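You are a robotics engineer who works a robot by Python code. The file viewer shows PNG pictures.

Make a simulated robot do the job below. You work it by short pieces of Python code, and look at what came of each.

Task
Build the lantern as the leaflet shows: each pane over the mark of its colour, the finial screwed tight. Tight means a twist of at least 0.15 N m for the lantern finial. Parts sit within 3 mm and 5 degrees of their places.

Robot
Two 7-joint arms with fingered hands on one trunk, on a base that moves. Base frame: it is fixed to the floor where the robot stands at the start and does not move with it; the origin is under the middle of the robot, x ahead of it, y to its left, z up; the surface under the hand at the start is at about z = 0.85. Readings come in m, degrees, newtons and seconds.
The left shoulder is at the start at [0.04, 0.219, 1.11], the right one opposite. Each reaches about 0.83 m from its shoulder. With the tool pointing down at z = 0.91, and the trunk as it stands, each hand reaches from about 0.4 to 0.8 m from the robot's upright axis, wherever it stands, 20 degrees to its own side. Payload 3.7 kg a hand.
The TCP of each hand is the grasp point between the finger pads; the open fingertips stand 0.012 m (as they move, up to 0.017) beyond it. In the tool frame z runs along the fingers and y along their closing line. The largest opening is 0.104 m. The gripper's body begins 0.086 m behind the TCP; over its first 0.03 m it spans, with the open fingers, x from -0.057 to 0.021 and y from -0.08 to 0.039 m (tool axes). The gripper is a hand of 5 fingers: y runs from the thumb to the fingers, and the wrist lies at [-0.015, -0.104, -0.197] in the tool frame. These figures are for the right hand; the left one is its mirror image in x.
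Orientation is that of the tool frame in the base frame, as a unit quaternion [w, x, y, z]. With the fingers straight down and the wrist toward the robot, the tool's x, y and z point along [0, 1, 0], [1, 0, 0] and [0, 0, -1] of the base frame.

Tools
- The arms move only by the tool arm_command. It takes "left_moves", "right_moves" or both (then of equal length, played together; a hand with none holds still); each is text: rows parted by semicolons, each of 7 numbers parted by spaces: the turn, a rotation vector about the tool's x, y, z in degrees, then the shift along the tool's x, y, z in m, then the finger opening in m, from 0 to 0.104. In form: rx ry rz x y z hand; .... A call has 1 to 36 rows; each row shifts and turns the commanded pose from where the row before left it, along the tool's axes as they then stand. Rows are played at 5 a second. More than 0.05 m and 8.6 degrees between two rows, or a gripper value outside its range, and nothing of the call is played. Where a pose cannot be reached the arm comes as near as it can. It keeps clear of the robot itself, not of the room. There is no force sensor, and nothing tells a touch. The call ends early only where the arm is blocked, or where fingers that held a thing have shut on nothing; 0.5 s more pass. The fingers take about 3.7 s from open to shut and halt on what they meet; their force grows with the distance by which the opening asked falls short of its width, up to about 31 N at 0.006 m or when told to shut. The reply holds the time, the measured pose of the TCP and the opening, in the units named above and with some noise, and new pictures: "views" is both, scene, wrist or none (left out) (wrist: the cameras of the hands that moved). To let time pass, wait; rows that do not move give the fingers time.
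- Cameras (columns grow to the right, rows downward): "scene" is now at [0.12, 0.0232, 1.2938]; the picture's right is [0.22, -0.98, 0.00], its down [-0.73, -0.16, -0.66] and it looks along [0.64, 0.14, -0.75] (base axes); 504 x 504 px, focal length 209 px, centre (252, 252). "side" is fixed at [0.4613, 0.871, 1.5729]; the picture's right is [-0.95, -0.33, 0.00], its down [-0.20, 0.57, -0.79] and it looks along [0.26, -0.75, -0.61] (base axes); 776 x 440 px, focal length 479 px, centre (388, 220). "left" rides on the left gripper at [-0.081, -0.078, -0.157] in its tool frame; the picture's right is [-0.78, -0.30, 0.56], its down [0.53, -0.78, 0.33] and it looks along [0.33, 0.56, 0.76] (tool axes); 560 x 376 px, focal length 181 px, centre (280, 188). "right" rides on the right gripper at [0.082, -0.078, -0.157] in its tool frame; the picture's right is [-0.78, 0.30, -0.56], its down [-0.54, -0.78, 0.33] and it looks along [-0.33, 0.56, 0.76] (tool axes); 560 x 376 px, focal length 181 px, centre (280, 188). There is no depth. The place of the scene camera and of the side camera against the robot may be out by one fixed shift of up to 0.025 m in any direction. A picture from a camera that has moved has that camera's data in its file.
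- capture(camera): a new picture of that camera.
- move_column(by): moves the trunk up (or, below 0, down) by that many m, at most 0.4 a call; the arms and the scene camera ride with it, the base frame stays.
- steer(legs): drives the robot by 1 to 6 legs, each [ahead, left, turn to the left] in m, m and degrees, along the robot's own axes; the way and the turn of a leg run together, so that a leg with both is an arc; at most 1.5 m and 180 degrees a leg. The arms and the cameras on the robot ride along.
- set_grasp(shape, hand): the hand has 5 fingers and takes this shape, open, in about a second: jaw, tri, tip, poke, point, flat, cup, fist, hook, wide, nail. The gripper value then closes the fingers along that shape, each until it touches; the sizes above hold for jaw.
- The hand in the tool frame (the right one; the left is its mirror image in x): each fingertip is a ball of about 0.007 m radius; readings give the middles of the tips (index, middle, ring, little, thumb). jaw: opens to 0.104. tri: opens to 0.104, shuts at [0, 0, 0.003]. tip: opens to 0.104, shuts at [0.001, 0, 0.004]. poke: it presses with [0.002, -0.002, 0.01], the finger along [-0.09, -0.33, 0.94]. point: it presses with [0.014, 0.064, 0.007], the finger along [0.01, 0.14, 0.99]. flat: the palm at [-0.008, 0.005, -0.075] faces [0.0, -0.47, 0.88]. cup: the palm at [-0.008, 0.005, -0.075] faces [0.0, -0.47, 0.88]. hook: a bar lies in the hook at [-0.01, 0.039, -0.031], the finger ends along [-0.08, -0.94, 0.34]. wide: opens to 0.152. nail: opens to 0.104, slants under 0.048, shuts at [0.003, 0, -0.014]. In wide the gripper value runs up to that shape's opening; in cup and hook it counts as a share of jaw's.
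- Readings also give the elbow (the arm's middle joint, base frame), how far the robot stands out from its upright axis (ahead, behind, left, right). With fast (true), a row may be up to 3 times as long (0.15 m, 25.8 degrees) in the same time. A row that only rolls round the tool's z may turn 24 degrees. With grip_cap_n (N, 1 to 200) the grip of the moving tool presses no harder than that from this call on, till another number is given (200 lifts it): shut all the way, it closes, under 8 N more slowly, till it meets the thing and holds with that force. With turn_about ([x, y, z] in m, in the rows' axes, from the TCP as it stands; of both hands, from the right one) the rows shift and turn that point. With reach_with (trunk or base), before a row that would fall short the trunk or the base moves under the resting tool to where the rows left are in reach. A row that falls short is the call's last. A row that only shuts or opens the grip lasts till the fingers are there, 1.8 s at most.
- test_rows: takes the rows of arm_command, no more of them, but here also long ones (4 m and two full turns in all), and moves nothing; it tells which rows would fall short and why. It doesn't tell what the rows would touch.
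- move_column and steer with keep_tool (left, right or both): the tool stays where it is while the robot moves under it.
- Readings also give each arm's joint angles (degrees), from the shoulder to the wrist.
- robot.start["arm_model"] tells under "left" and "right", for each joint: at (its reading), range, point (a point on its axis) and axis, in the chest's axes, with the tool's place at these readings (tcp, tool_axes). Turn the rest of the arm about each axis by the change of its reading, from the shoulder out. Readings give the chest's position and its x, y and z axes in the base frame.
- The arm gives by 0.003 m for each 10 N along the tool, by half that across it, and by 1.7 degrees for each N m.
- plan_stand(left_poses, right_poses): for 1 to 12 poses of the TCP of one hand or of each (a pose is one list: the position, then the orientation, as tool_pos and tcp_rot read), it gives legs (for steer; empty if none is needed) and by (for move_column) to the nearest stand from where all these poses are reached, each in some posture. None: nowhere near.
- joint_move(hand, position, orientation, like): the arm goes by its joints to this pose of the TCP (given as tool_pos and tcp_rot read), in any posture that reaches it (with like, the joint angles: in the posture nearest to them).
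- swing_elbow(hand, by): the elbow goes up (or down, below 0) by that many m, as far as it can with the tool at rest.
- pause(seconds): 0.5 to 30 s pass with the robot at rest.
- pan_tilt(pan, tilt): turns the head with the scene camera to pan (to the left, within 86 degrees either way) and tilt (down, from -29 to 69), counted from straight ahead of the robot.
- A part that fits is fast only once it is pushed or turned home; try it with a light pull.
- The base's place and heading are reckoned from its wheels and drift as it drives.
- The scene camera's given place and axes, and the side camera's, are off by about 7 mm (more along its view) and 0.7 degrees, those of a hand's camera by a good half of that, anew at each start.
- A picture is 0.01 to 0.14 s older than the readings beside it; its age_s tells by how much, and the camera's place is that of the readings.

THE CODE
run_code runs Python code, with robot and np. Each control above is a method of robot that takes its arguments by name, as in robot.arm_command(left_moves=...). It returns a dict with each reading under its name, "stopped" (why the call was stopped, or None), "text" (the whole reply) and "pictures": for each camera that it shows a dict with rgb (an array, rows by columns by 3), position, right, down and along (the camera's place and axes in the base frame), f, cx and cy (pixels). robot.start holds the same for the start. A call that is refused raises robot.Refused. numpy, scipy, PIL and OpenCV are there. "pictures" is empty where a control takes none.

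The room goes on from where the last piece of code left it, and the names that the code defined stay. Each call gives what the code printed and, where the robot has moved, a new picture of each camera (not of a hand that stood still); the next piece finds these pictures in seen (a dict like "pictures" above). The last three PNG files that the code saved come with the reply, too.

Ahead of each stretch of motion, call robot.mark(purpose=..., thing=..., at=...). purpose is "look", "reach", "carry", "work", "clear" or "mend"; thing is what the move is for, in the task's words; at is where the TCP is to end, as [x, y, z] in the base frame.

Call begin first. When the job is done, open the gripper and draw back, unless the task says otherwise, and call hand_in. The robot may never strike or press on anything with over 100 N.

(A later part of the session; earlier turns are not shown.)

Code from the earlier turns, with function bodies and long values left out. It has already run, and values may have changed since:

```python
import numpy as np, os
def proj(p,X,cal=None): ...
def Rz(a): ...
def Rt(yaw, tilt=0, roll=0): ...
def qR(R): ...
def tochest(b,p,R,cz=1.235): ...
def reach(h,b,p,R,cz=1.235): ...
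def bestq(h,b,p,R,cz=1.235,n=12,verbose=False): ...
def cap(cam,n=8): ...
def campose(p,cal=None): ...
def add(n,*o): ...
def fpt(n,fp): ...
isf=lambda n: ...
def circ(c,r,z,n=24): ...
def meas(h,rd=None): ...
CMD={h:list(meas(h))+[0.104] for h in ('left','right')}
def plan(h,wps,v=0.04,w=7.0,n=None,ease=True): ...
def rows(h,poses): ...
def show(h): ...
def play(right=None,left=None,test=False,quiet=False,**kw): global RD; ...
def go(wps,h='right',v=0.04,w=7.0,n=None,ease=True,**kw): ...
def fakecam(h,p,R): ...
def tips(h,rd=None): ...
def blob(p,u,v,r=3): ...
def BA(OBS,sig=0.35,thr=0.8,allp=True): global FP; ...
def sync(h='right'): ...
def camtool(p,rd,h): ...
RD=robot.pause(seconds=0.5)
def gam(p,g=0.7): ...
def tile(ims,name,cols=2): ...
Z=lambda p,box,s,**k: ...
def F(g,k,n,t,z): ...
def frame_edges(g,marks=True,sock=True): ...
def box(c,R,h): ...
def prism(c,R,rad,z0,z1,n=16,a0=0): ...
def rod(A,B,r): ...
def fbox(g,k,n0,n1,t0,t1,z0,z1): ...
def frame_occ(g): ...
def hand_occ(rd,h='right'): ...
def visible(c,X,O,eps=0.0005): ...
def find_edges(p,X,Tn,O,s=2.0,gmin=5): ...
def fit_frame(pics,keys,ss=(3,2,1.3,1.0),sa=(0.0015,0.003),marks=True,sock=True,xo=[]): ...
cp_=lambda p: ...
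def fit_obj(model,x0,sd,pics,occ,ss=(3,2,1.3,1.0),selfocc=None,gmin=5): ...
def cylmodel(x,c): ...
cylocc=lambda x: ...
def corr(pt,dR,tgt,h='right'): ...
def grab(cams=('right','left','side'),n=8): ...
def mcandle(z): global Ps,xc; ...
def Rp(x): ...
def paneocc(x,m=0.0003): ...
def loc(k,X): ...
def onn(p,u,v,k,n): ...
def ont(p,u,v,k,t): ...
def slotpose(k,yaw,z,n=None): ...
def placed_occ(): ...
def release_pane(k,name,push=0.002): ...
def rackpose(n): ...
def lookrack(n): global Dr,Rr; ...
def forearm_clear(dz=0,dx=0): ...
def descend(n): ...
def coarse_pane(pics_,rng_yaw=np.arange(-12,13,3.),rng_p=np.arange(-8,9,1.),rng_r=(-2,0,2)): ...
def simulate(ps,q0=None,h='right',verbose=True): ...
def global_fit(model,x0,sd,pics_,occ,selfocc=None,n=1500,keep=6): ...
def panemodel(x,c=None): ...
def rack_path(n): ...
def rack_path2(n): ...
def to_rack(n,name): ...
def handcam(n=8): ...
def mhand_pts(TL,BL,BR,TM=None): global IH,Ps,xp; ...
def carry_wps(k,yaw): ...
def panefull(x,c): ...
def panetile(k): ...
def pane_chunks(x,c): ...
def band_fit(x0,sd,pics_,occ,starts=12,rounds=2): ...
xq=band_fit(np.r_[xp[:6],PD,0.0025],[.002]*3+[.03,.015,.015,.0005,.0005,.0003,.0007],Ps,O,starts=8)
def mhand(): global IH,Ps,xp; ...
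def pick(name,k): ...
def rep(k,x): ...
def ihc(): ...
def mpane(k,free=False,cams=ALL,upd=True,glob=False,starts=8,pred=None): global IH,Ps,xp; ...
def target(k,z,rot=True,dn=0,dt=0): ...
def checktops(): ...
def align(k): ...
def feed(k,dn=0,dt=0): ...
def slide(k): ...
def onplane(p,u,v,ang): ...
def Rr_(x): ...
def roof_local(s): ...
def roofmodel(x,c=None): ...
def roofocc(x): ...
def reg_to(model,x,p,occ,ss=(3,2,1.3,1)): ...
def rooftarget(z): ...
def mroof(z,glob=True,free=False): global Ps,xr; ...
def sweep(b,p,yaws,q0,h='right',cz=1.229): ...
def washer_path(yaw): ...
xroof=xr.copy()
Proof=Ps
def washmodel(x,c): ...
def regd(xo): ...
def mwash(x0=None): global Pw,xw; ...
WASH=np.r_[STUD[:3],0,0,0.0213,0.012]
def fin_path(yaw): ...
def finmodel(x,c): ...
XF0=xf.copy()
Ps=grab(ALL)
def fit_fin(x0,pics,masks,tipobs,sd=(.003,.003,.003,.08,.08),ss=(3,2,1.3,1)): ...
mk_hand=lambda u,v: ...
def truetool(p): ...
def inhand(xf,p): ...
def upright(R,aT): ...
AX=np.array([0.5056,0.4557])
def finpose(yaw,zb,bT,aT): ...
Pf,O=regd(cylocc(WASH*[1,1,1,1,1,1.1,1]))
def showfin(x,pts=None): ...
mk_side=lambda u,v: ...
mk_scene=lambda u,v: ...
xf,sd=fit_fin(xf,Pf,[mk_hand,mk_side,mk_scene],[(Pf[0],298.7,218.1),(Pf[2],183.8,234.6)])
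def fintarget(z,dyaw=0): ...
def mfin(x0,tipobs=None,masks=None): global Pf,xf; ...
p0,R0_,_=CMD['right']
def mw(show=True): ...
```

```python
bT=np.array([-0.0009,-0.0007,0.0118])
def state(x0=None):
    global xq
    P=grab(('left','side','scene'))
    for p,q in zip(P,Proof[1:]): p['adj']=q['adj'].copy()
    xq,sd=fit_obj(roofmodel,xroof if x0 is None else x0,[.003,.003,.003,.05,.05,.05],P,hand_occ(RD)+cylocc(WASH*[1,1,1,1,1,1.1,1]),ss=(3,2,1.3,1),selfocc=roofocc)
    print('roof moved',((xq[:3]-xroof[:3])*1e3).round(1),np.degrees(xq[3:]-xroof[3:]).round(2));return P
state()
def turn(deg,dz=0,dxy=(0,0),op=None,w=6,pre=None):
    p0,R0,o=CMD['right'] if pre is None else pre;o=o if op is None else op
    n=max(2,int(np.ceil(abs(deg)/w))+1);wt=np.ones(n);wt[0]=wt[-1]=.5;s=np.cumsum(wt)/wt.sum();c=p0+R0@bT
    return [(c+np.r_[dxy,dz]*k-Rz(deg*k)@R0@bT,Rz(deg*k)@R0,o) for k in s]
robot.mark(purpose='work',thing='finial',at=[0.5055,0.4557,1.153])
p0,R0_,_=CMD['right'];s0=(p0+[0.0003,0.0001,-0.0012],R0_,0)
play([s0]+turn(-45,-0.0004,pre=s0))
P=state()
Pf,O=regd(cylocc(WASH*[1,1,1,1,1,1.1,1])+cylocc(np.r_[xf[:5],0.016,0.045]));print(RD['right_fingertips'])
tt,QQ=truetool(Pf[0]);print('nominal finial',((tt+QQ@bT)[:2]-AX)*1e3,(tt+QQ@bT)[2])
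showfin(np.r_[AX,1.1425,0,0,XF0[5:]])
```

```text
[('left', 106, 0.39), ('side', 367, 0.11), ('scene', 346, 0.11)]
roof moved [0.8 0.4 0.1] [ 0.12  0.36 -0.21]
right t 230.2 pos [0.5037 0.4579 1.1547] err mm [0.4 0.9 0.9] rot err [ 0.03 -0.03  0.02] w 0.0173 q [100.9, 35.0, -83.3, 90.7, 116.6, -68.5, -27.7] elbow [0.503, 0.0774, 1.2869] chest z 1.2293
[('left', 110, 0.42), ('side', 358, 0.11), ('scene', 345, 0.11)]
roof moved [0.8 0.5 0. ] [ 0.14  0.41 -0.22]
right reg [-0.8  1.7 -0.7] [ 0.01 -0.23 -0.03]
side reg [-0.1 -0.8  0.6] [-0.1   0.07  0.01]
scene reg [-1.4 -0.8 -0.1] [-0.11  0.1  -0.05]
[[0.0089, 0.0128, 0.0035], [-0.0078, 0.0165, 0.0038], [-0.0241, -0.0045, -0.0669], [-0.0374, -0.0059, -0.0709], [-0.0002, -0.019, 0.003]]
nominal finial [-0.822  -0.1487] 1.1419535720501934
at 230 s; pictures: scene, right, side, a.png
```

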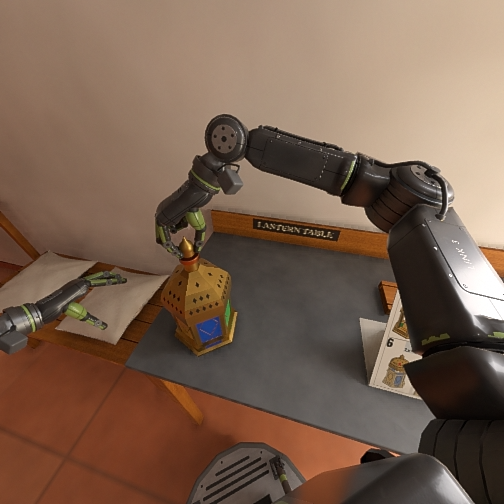

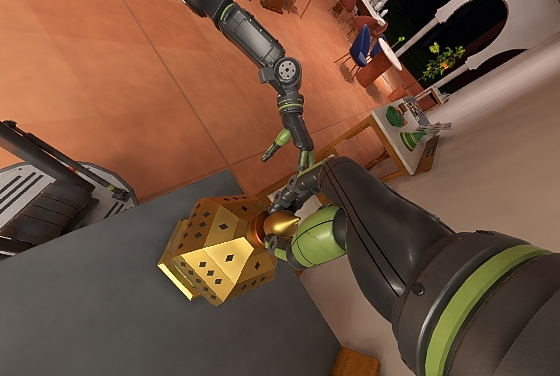

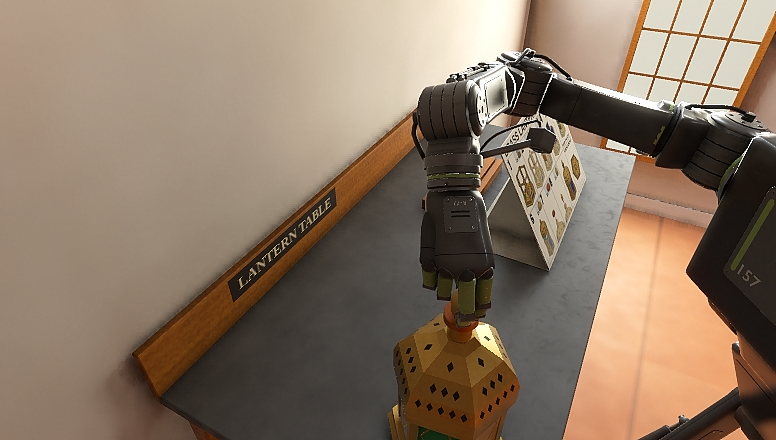

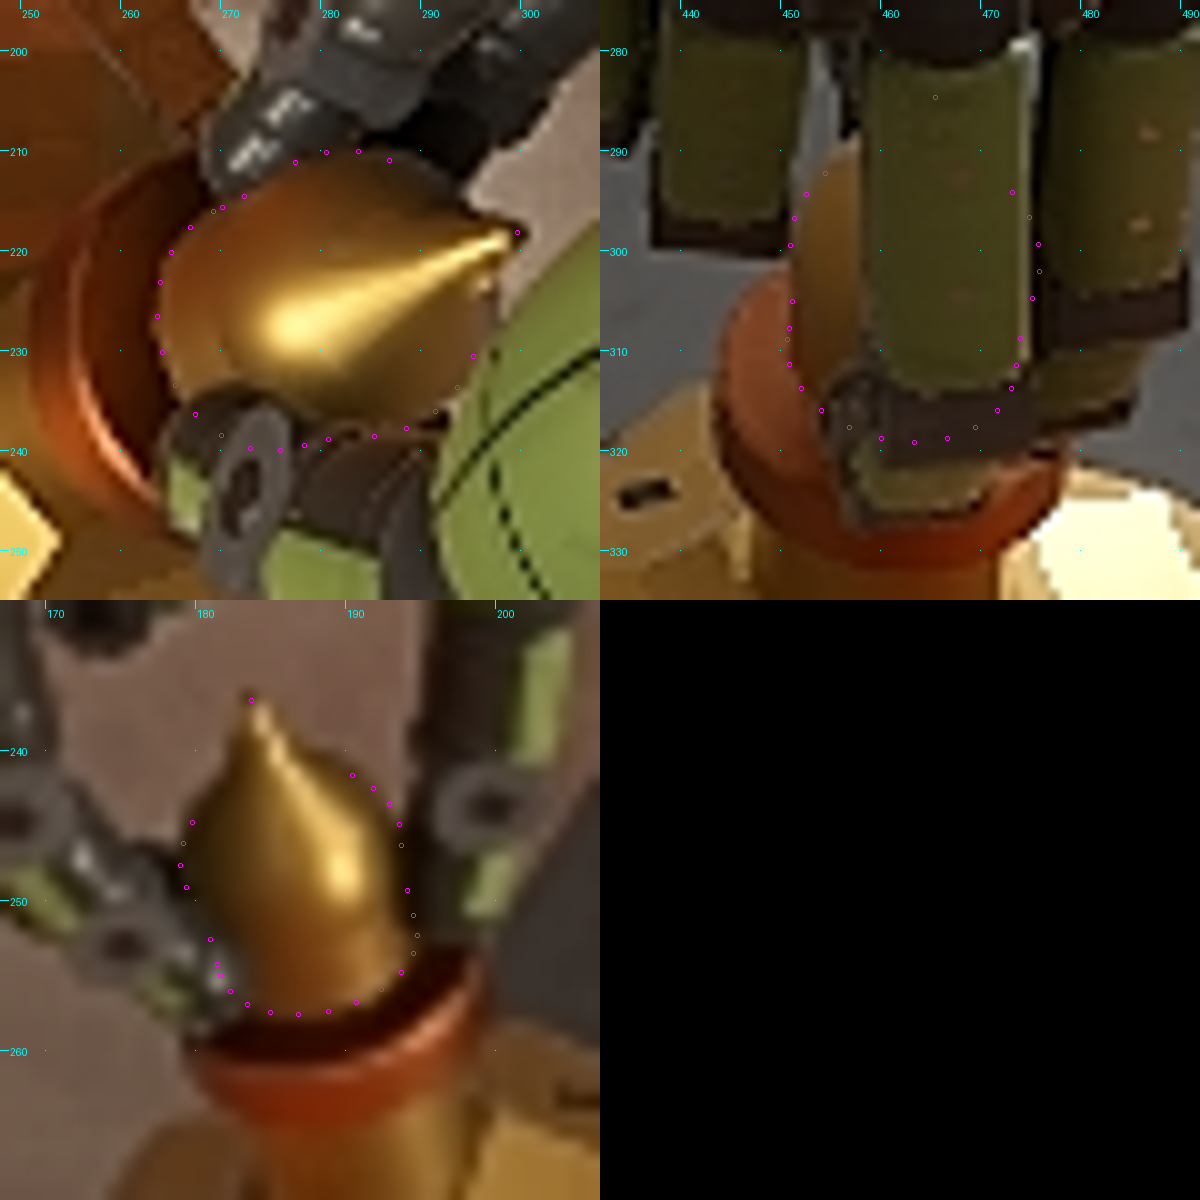

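```python
def check(z=1.1425):
    global Pf,tt,QQ
    state()
    Pf,O=regd(cylocc(WASH*[1,1,1,1,1,1.1,1])+cylocc(np.r_[AX,1.14,0,0,0.016,0.045]));print(RD['right_fingertips'])
    tt,QQ=truetool(Pf[0]);print('nominal finial',(((tt+QQ@bT)[:2]-AX)*1e3).round(2),(tt+QQ@bT)[2].round(4),'tool z',QQ[:,2].round(3),'yaw',np.degrees(np.arctan2(QQ[1,1],QQ[0,1])).round(2),'cmd',np.degrees(np.arctan2(CMD['right'][1][1,1],CMD['right'][1][0,1])).round(2))
    showfin(np.r_[AX,z,0,0,XF0[5:]])
play(turn(-75,-0.0003,dxy=(0.0004,0)))
check(1.142)
```

```text
right t 233.2 pos [0.505  0.4571 1.1534] err mm [ 0.4 -0.7 -0.1] rot err [-0.27 -0.18 -0.04] w 0.0174 q [118.9, 29.9, -100.4, 111.2, 77.7, -73.7, 76.4] elbow [0.4777, 0.0909, 1.3655] chest z 1.2298
[('left', 122, 0.58), ('side', 357, 0.11), ('scene', 349, 0.11)]
roof moved [ 0.5 -0.8 -0.1] [-0.14  0.12 -0.26]
right reg [ 1.   0.4 -0.2] [ 0.23 -0.36 -0.33]
side reg [ 0.2 -0.9 -0.3] [-0.16 -0.05 -0.13]
scene reg [-1.5 -1.1  0.6] [-0.09 -0.01 -0.18]
[[0.0089, 0.0128, 0.0035], [-0.0086, 0.016, 0.0044], [-0.0241, -0.0045, -0.0669], [-0.0374, -0.0059, -0.0709], [0.0009, -0.0186, 0.0034]]
nominal finial [-0.4   0.78] 1.1417 tool z [ 0.014  0.012 -1.   ] yaw 35.47 cmd 35.01
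at 233 s; pictures: scene, right, side, a.png
```

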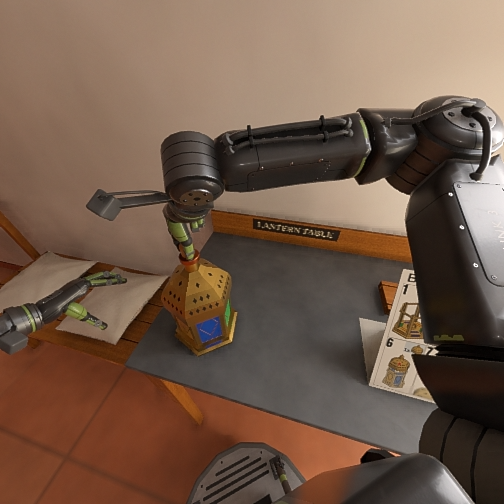

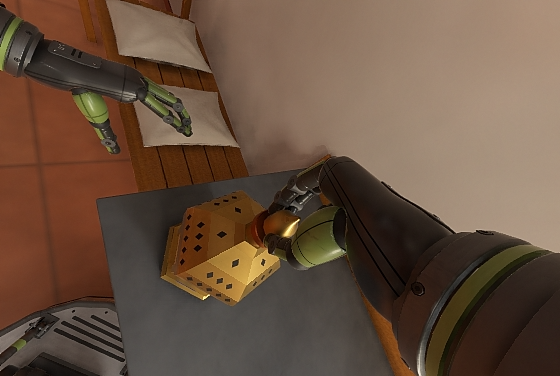

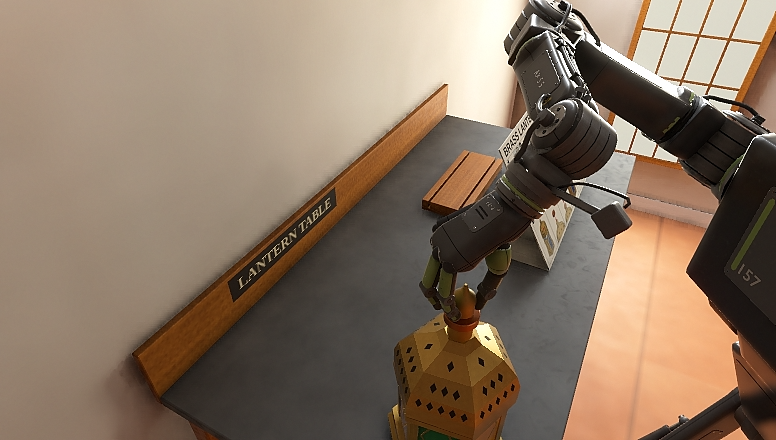

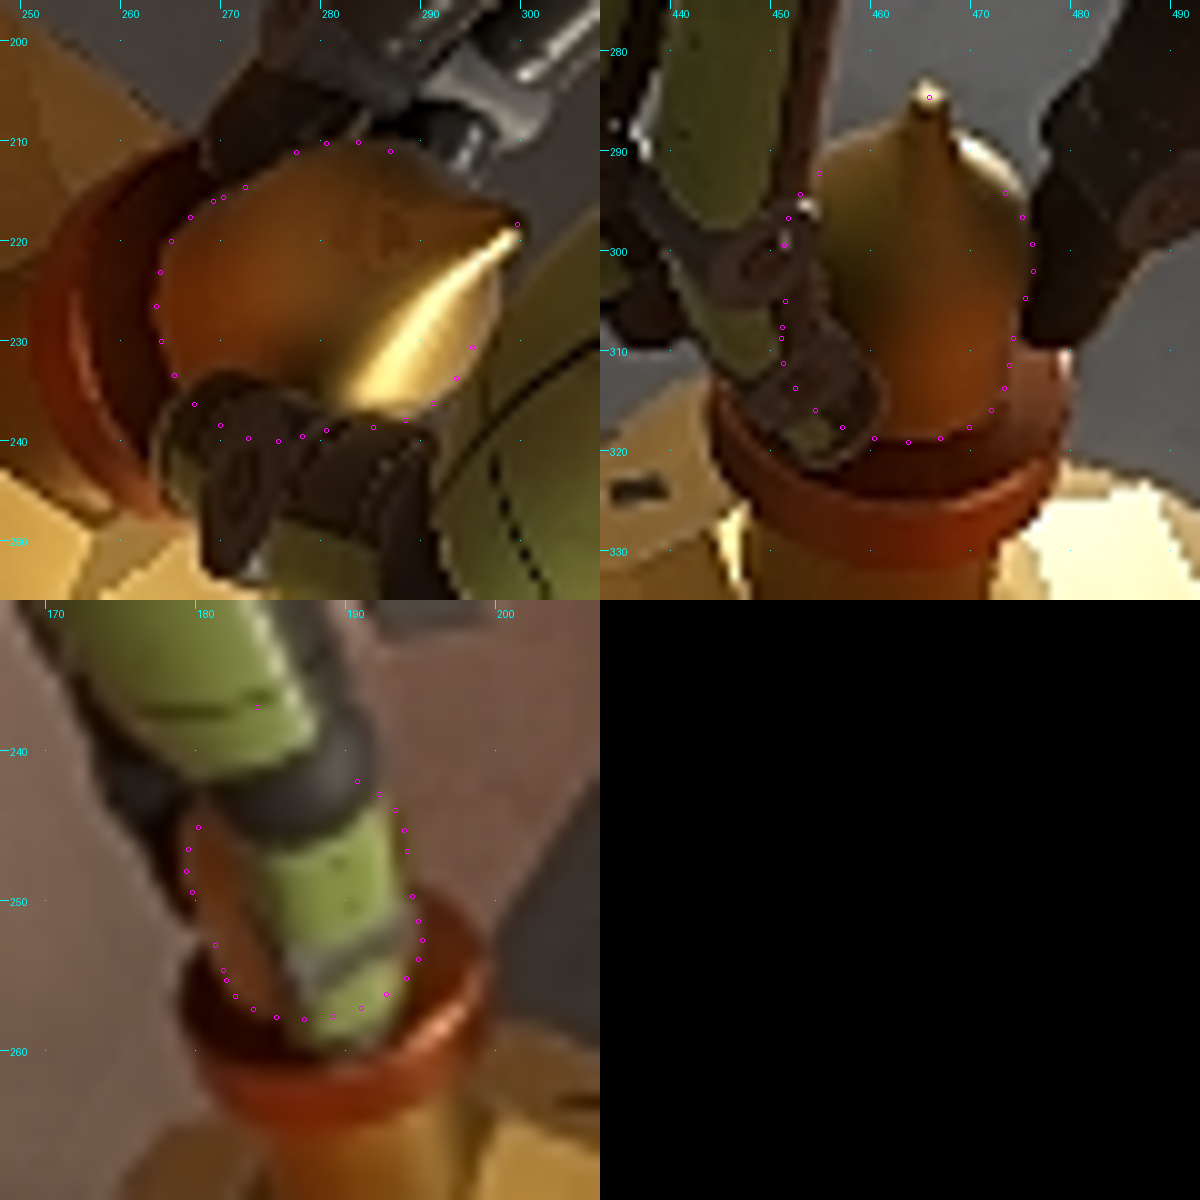

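```python
Pf35=Pf
ps=turn(-72,-0.0003);play(ps,test=True)
play(ps)
check(1.1418)
```

```text
13 every row is in reach
right fingertips at the last pose, as now bent (base frame): [[0.523, 0.456, 1.149], [0.514, 0.44, 1.149], [0.487, 0.44, 1.218], [0.478, 0.431, 1.223], [0.492, 0.469, 1.149]]
right t 236.2 pos [0.5075 0.4573 1.1529] err mm [ 2.   0.1 -0.3] rot err [-0.13 -0.46  0.06] w 0.0173 q [123.4, 4.9, -109.9, 87.2, 97.8, -105.4, 135.1] elbow [0.4334, 0.2188, 1.4004] chest z 1.2306
[('left', 108, 0.43), ('side', 350, 0.12), ('scene', 344, 0.13)]
roof moved [ 0.5 -0.6 -0.1] [-0.15  0.21 -0.23]
right reg [ 0.5  0.2 -0.4] [-0.08 -0.09 -0.18]
side reg [ 0.3 -0.9 -0.2] [-0.16 -0.06 -0.12]
scene reg [-1.1 -1.1  0.5] [-0.09 -0.04 -0.14]
[[0.0089, 0.0128, 0.0035], [-0.0086, 0.016, 0.0044], [-0.0241, -0.0045, -0.0669], [-0.0374, -0.0059, -0.0709], [0.0005, -0.0193, 0.003]]
nominal finial [0.41 1.28] 1.1414 tool z [ 0.025 -0.01  -1.   ] yaw -36.81 cmd -36.99
at 236 s; pictures: scene, right, side, a.png
```

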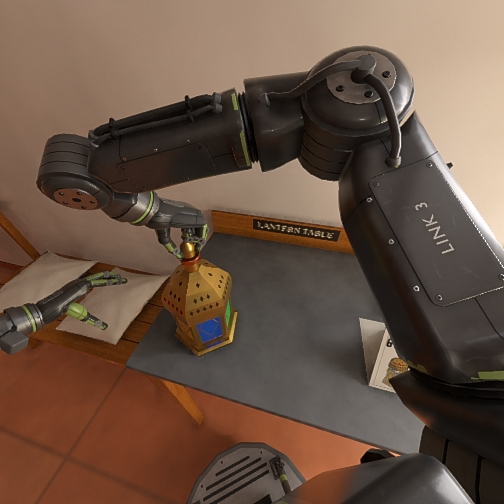

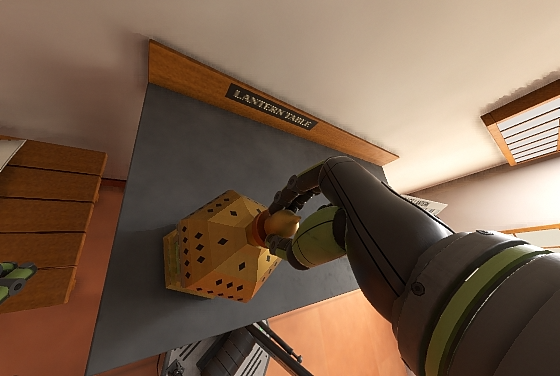

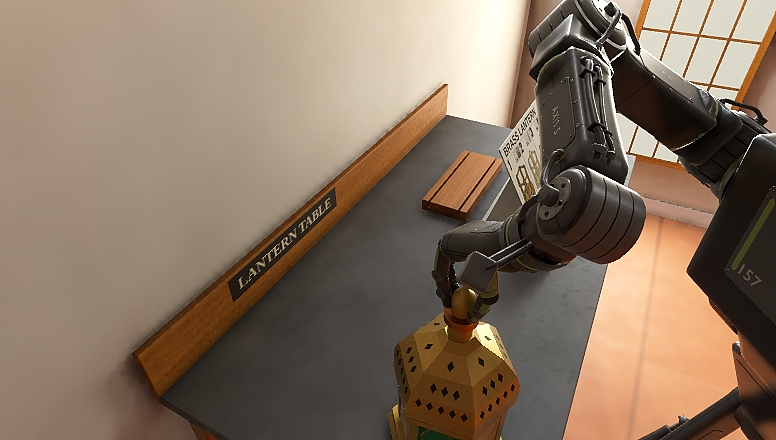

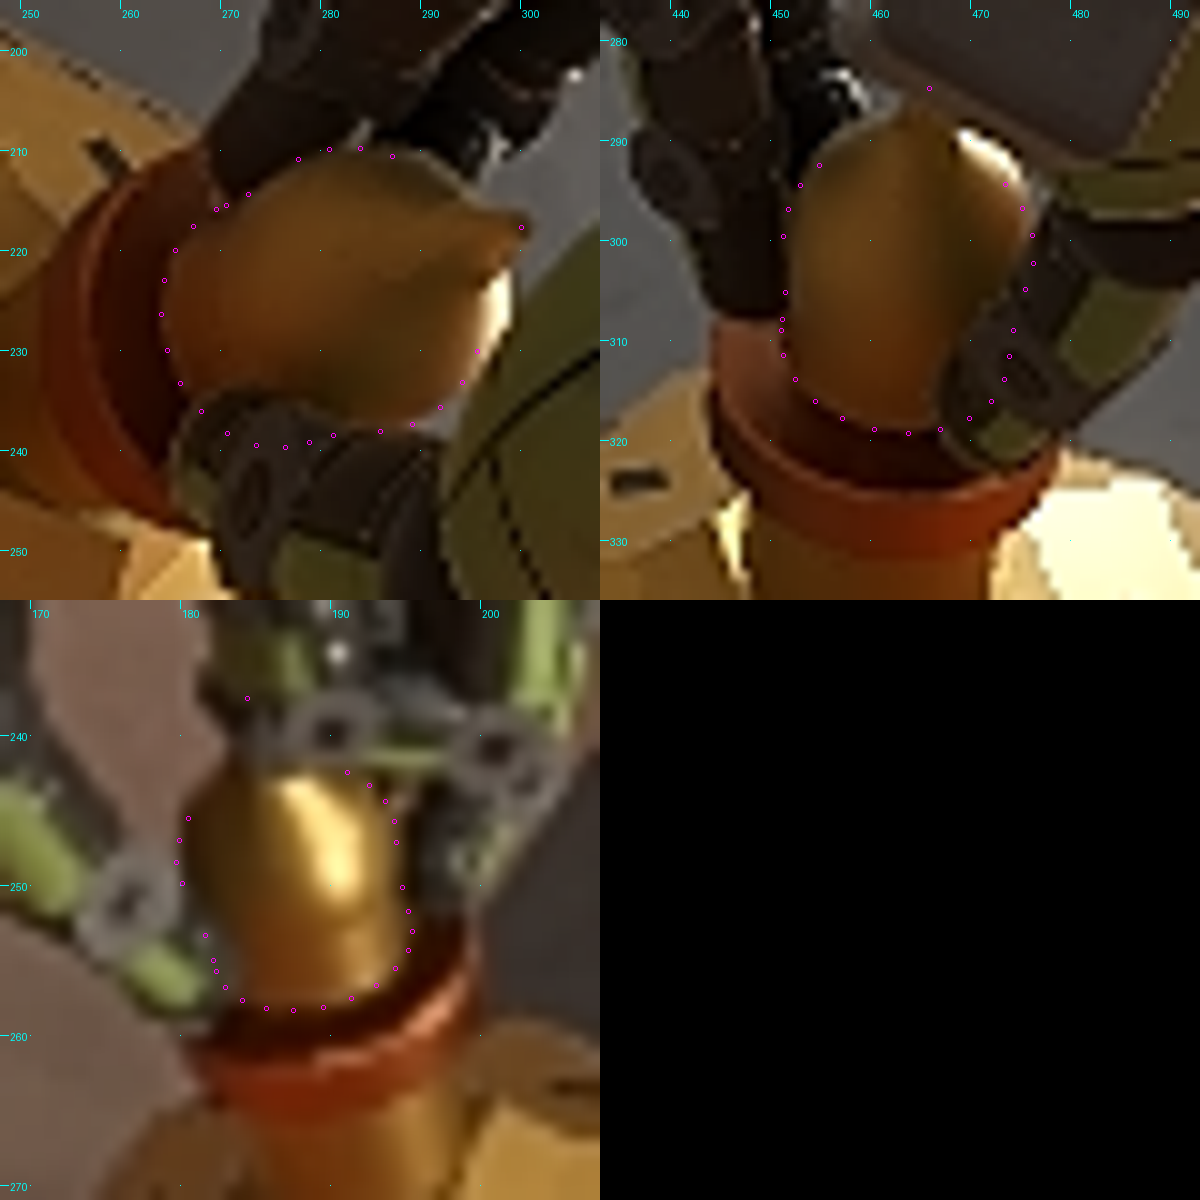

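```python
p0,R0_,_=CMD['right']
play([(p0,R0_,0.038)])
check(1.1418)
def finz(P,masks=None,z0=1.1418,free=False):
    O=hand_occ(RD)
    def mkv(p):
        def m(u,v):
            X=finmodel(np.r_[AX,z0,0,0,XF0[5:]],campose(p)[0])[0];uv=proj(p,X);vis=visible(campose(p)[0],X,O)
            return vis[np.argmin(np.hypot(u[:,None]-uv[:,0],v[:,None]-uv[:,1]),1)]
        return m
    x,sd=fit_fin(np.r_[AX,z0,0,0],[dict(p) for p in P],masks or [mk_hand]+[mkv(p) for p in P[1:]],[],sd=(.002,.002,.003,.02,.02) if free else (1e-4,1e-4,.003,1e-4,1e-4))
    print('finial',((x[:2]-AX)*1e3).round(2),'z %.5f'%x[2],np.degrees(x[3:5]).round(2),'sd',(sd[2]*1e3).round(2));return x
finz(Pf35,[mk_hand,lambda u,v:(u>461),lambda u,v:(u<183)&(v>251)]);finz(Pf);finz(Pf,free=True)
```

```text
right t 237.5 pos [0.5071 0.4574 1.1535] err mm [1.6 0.2 0.3] rot err [-0.24 -0.26  0.32] w 0.039 q [123.4, 4.9, -109.8, 87.3, 97.8, -105.3, 135.1] elbow [0.4334, 0.2188, 1.4004] chest z 1.2305
[('left', 112, 0.49), ('side', 350, 0.11), ('scene', 345, 0.12)]
roof moved [ 0.5 -0.3 -0. ] [-0.14  0.35 -0.27]
right reg [-0.1  1.   0.2] [-0.12 -0.12 -0.08]
side reg [ 0.3 -0.7 -0.3] [-0.13 -0.07 -0.14]
scene reg [-1.  -1.   0.5] [-0.09 -0.03 -0.13]
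[[0.0086, 0.0261, 0.0043], [-0.0084, 0.0265, 0.0046], [-0.0249, -0.0056, -0.056], [-0.036, -0.0066, -0.064], [-0.0001, -0.0265, 0.0029]]
nominal finial [-0.48  1.61] 1.1408 tool z [ 0.022 -0.01  -1.   ] yaw -36.63 cmd -36.99
right 29 0.28; side 24 0.12; scene 7 0.3; tip res []
finial [-0.1   0.13] z 1.14235 [-0. -0.] sd 0.2
right 31 0.11; side 25 0.2; scene 30 0.19; tip res []
finial [0.13 0.01] z 1.14215 [-0.  0.] sd 0.15
right 31 0.21; side 25 0.11; scene 30 0.19; tip res []
finial [0.1  0.03] z 1.14216 [0.12 0.75] sd 0.18
at 238 s; pictures: scene, right, side, a.png
```

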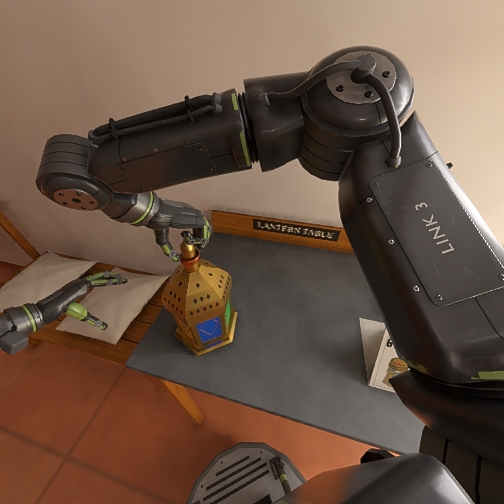

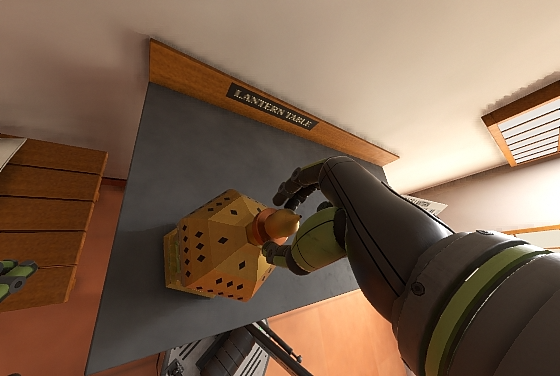

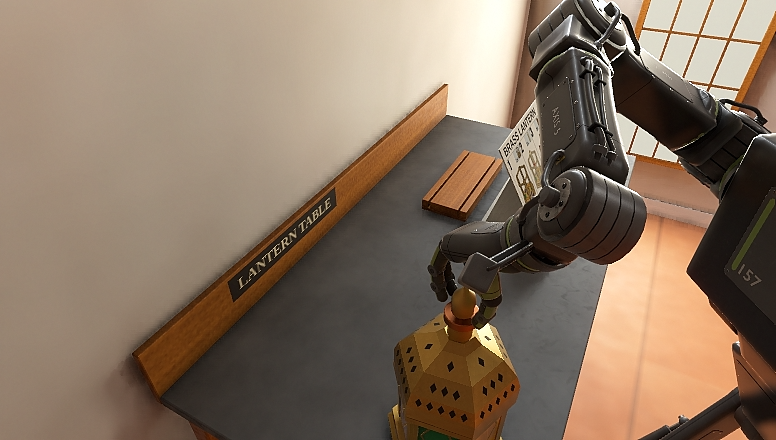

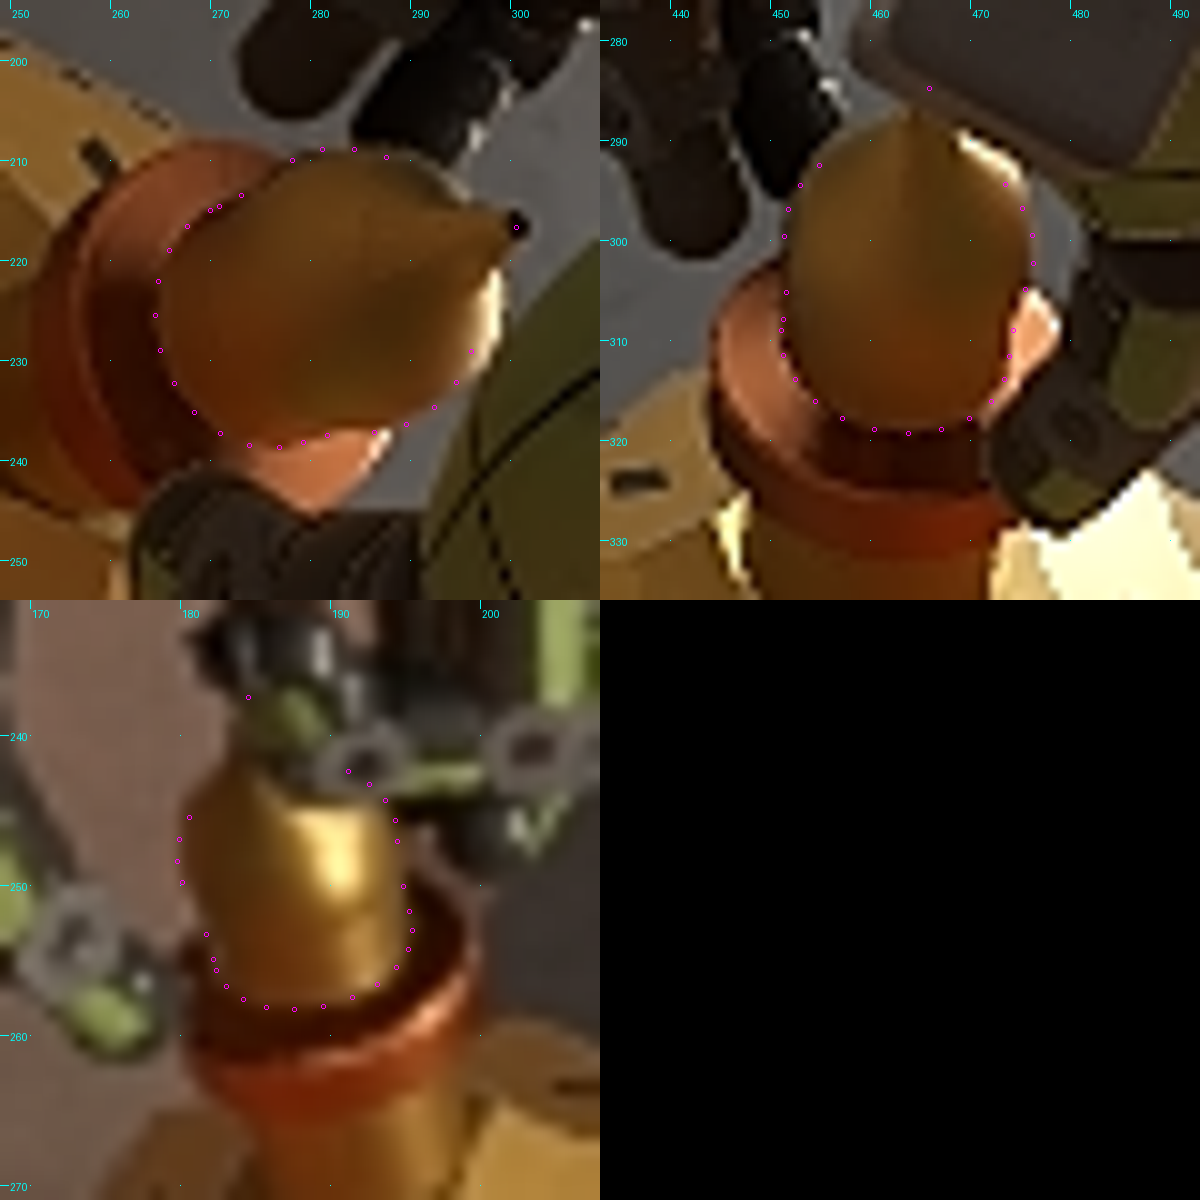

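```python
p0,R0_,_=CMD['right'];C0=(p0+R0_@bT)[:2]+[0,-0.001];print(C0,R0_[:,2])
def piv(yaw): return C0+[np.interp(yaw,[-37,35,110,155],[.0004,.0004,0.0001,-.0005]),np.interp(yaw,[-37,35,155],[-.0005,0.0002,.0002])]
def spose(yaw,ztcp,op):
    R=Rt(yaw);return (np.r_[piv(yaw)-(R@bT)[:2],ztcp+0.0007],R,op)
def back(y0,y1,ztcp,op=0.038,w=15):
    a=spose(y0+6,ztcp,op);n=int(np.ceil((y1-y0-18)/w))
    return [a]+[(a[0],Rt(y),op) for y in np.linspace(y0+6,y1-12,n+1)[1:]]+[spose(y1-4,ztcp,op),spose(y1,ztcp,op)]
def stroke(y0,y1,z0,w=8):
    n=int(np.ceil((y0-y1)/w))+1;wt=np.ones(n);wt[0]=wt[-1]=.5;s=np.cumsum(wt)/wt.sum()
    return [spose(y0+(y1-y0)*k,z0-0.0003-0.00125*(y0-y1)/360*k,0) for k in s]
ps=back(-37,160,1.1552);print(rows('right',ps));play(ps,test=True)
```

```text
[0.5047 0.4558] [ 0.0196 -0.0084 -0.9998]
1.2020 -0.2284 -5.9848 -0.000769 0.001389 -0.002647 0.0380; 0.0000 0.0000 -14.9167 0.000000 0.000000 0.000000 0.0380; 0.0000 0.0000 -14.9167 0.000000 0.000000 0.000000 0.0380; 0.0000 0.0000 -14.9167 0.000000 0.000000 0.000000 0.0380; 0.0000 0.0000 -14.9167 0.000000 0.000000 0.000000 0.0380; 0.0000 0.0000 -14.9167 0.000000 0.000000 0.000000 0.0380; 0.0000 0.0000 -14.9167 0.000000 0.000000 0.000000 0.0380; 0.0000 0.0000 -14.9167 0.000000 0.000000 0.000000 0.0380; 0.0000 0.0000 -14.9167 0.000000 0.000000 0.000000 0.0380; 0.0000 0.0000 -14.9167 0.000000 0.000000 0.000000 0.0380; 0.0000 0.0000 -14.9167 0.000000 0.000000 0.000000 0.0380; 0.0000 0.0000 -14.9167 0.000000 0.000000 0.000000 0.0380; 0.0000 0.0000 -14.9167 0.000000 0.000000 0.000000 0.0380; 0.0000 0.0000 -8.0000 0.001834 0.002355 0.000000 0.0380; 0.0000 0.0000 -4.0000 0.000047 -0.000064 0.000000 0.0380
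15 every row is in reach
right fingertips at the last pose, as now bent (base frame): [[0.477, 0.455, 1.151], [0.483, 0.472, 1.151], [0.519, 0.476, 1.212], [0.523, 0.486, 1.219], [0.53, 0.446, 1.152]]
at 238 s; pictures: scene, side
```

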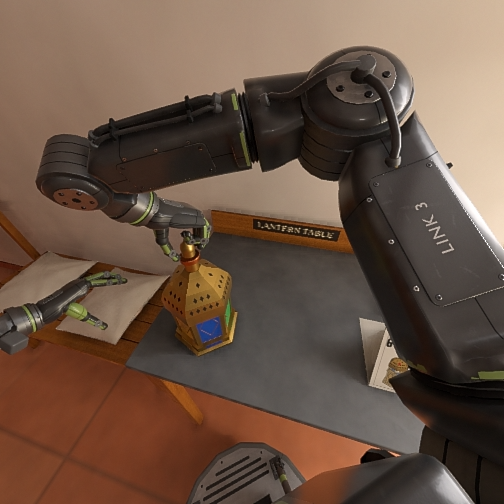

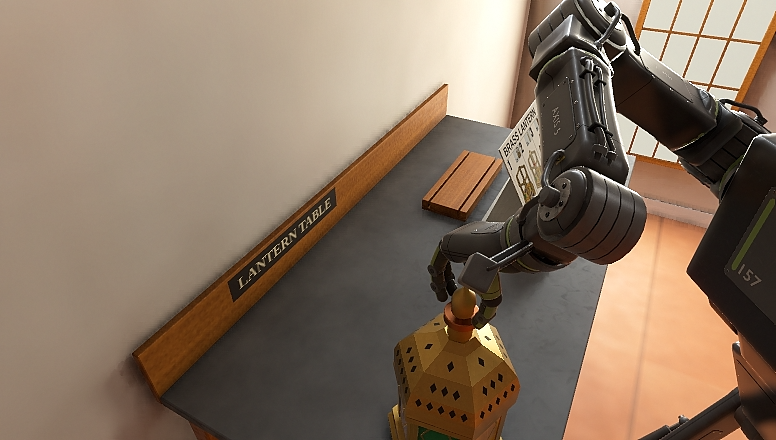

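```python
def back(y0,y1,ztcp,op=0.038,w=15):
    c=np.r_[C0,ztcp+0.0007];n=int(np.ceil((y1-y0-18)/w))
    return [(c,Rt(y),op) for y in np.linspace(y0+6,y1-12,n+1)]+[spose(y1-4,ztcp,op),spose(y1,ztcp,op)]
robot.mark(purpose='work',thing='finial',at=[0.5055,0.4557,1.155])
play(back(-37,160,1.1552))
check(1.1422);finz(Pf,[mk_hand,mk_side,mk_scene],free=True)
```

```text
right t 240.9 pos [0.5046 0.4553 1.1554] err mm [ 1.4 -0.1 -0.5] rot err [0.19 0.13 0.21] w 0.0389 q [98.1, 18.6, -79.1, 63.6, 128.9, -101.0, -79.2] elbow [0.4987, 0.1665, 1.2772] chest z 1.2293
[('left', 108, 0.45), ('side', 356, 0.12), ('scene', 341, 0.12)]
roof moved [ 0.5 -0.2  0. ] [-0.12  0.43 -0.27]
right reg [-0.4 -0.9  0.2] [-0.22  0.07  0.44]
side reg [ 0.3 -0.8 -0.3] [-0.14 -0.07 -0.13]
scene reg [-1.3 -1.1  0.7] [-0.09 -0.   -0.17]
[[0.0086, 0.0261, 0.0043], [-0.0084, 0.0265, 0.0046], [-0.0243, -0.006, -0.0552], [-0.0373, -0.0087, -0.0627], [-0.0001, -0.0265, 0.0029]]
nominal finial [-0.23 -0.15] 1.1434 tool z [-0.003  0.001 -1.   ] yaw 159.73 cmd 160.0
right 30 0.12; side 16 0.11; scene 22 0.1; tip res []
finial [-0.   -0.06] z 1.14197 [ 0.34 -0.8 ] sd 0.15
at 241 s; pictures: scene, right, side, a.png
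```

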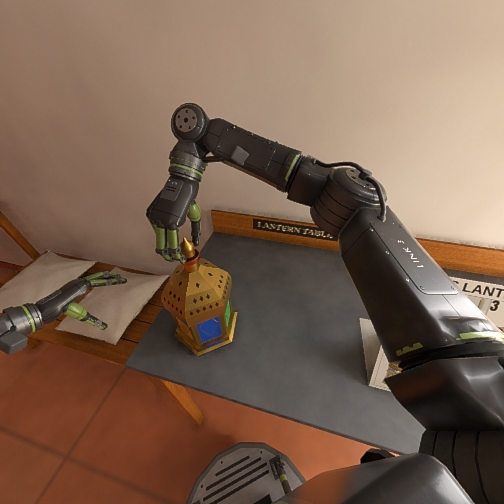

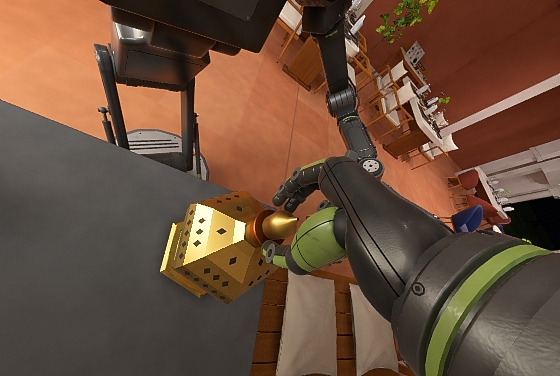

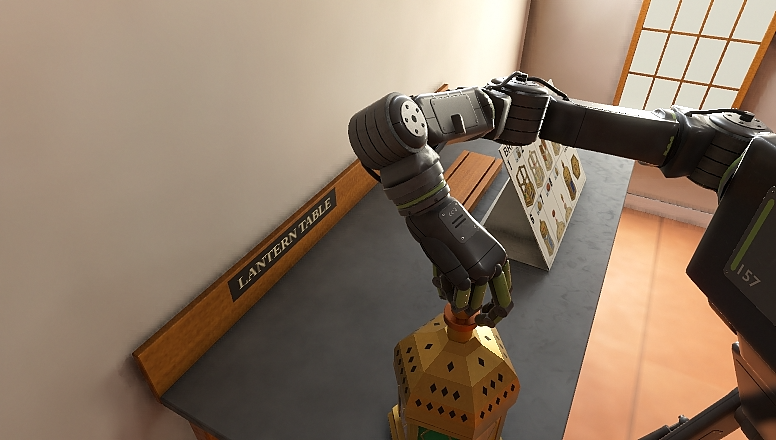

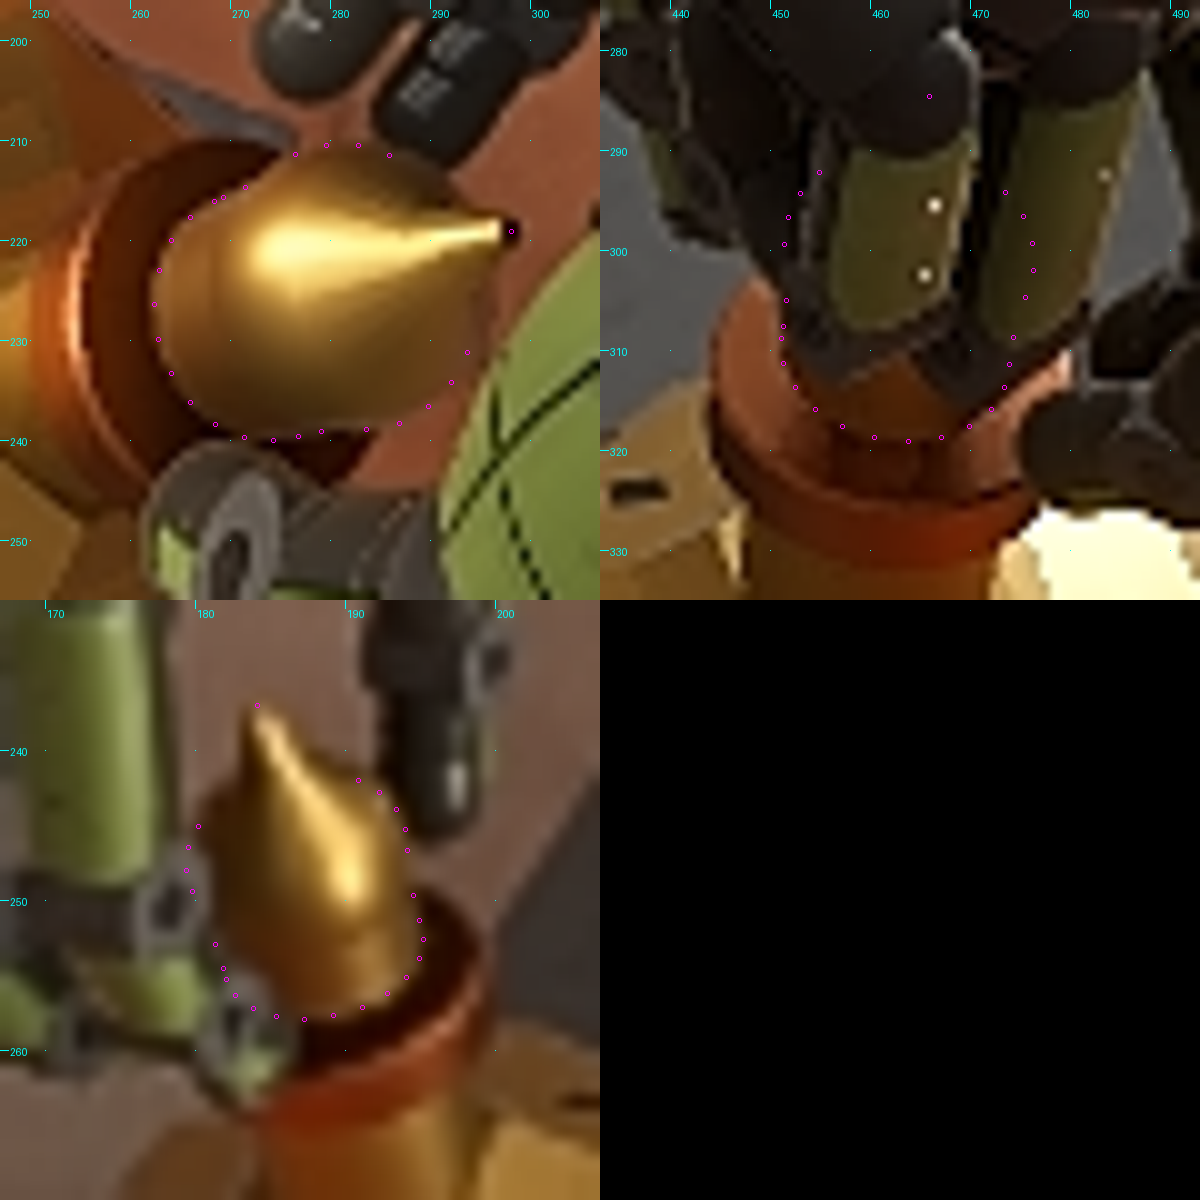

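```python
play([spose(160,1.1552,0)]+stroke(160,-40,1.1552)+[spose(-40,1.1542,0.038)])
check(1.1414);finz(Pf,z0=1.1414);finz(Pf,z0=1.1414,free=True)
```

```text
right t 249.0 pos [0.5077 0.4555 1.1562] err mm [ 1.5 -0.1  1.3] rot err [-0.36 -0.04  0.31] w 0.0393 q [124.5, 4.7, -111.2, 85.8, 100.9, -105.1, 135.9] elbow [0.4298, 0.219, 1.4058] chest z 1.2295
[('left', 124, 0.63), ('side', 354, 0.12), ('scene', 342, 0.12)]
roof moved [ 0.4 -0.8 -0.1] [ 0.14  0.22 -0.29]
right reg [0.4 1.  0.6] [-0.08 -0.12  0.1 ]
side reg [-0.6 -1.2 -0.2] [-0.17  0.06  0.06]
scene reg [-2.  -1.   0.6] [-0.11  0.04 -0.03]
[[0.0086, 0.0261, 0.0043], [-0.0084, 0.0265, 0.0046], [-0.0246, -0.0057, -0.0571], [-0.0373, -0.0087, -0.0627], [-0.0001, -0.0265, 0.0029]]
nominal finial [-0.04 -0.71] 1.1435 tool z [ 0.001 -0.004 -1.   ] yaw -39.77 cmd -40.0
right 31 0.2; side 24 0.2; scene 33 0.2; tip res []
finial [0.16 0.02] z 1.14160 [-0.  0.] sd 0.16
right 32 0.1; side 24 0.19; scene 33 0.2; tip res []
finial [ 0.18 -0.11] z 1.14159 [-0.66  0.63] sd 0.18
at 249 s; pictures: scene, right, side, a.png
```

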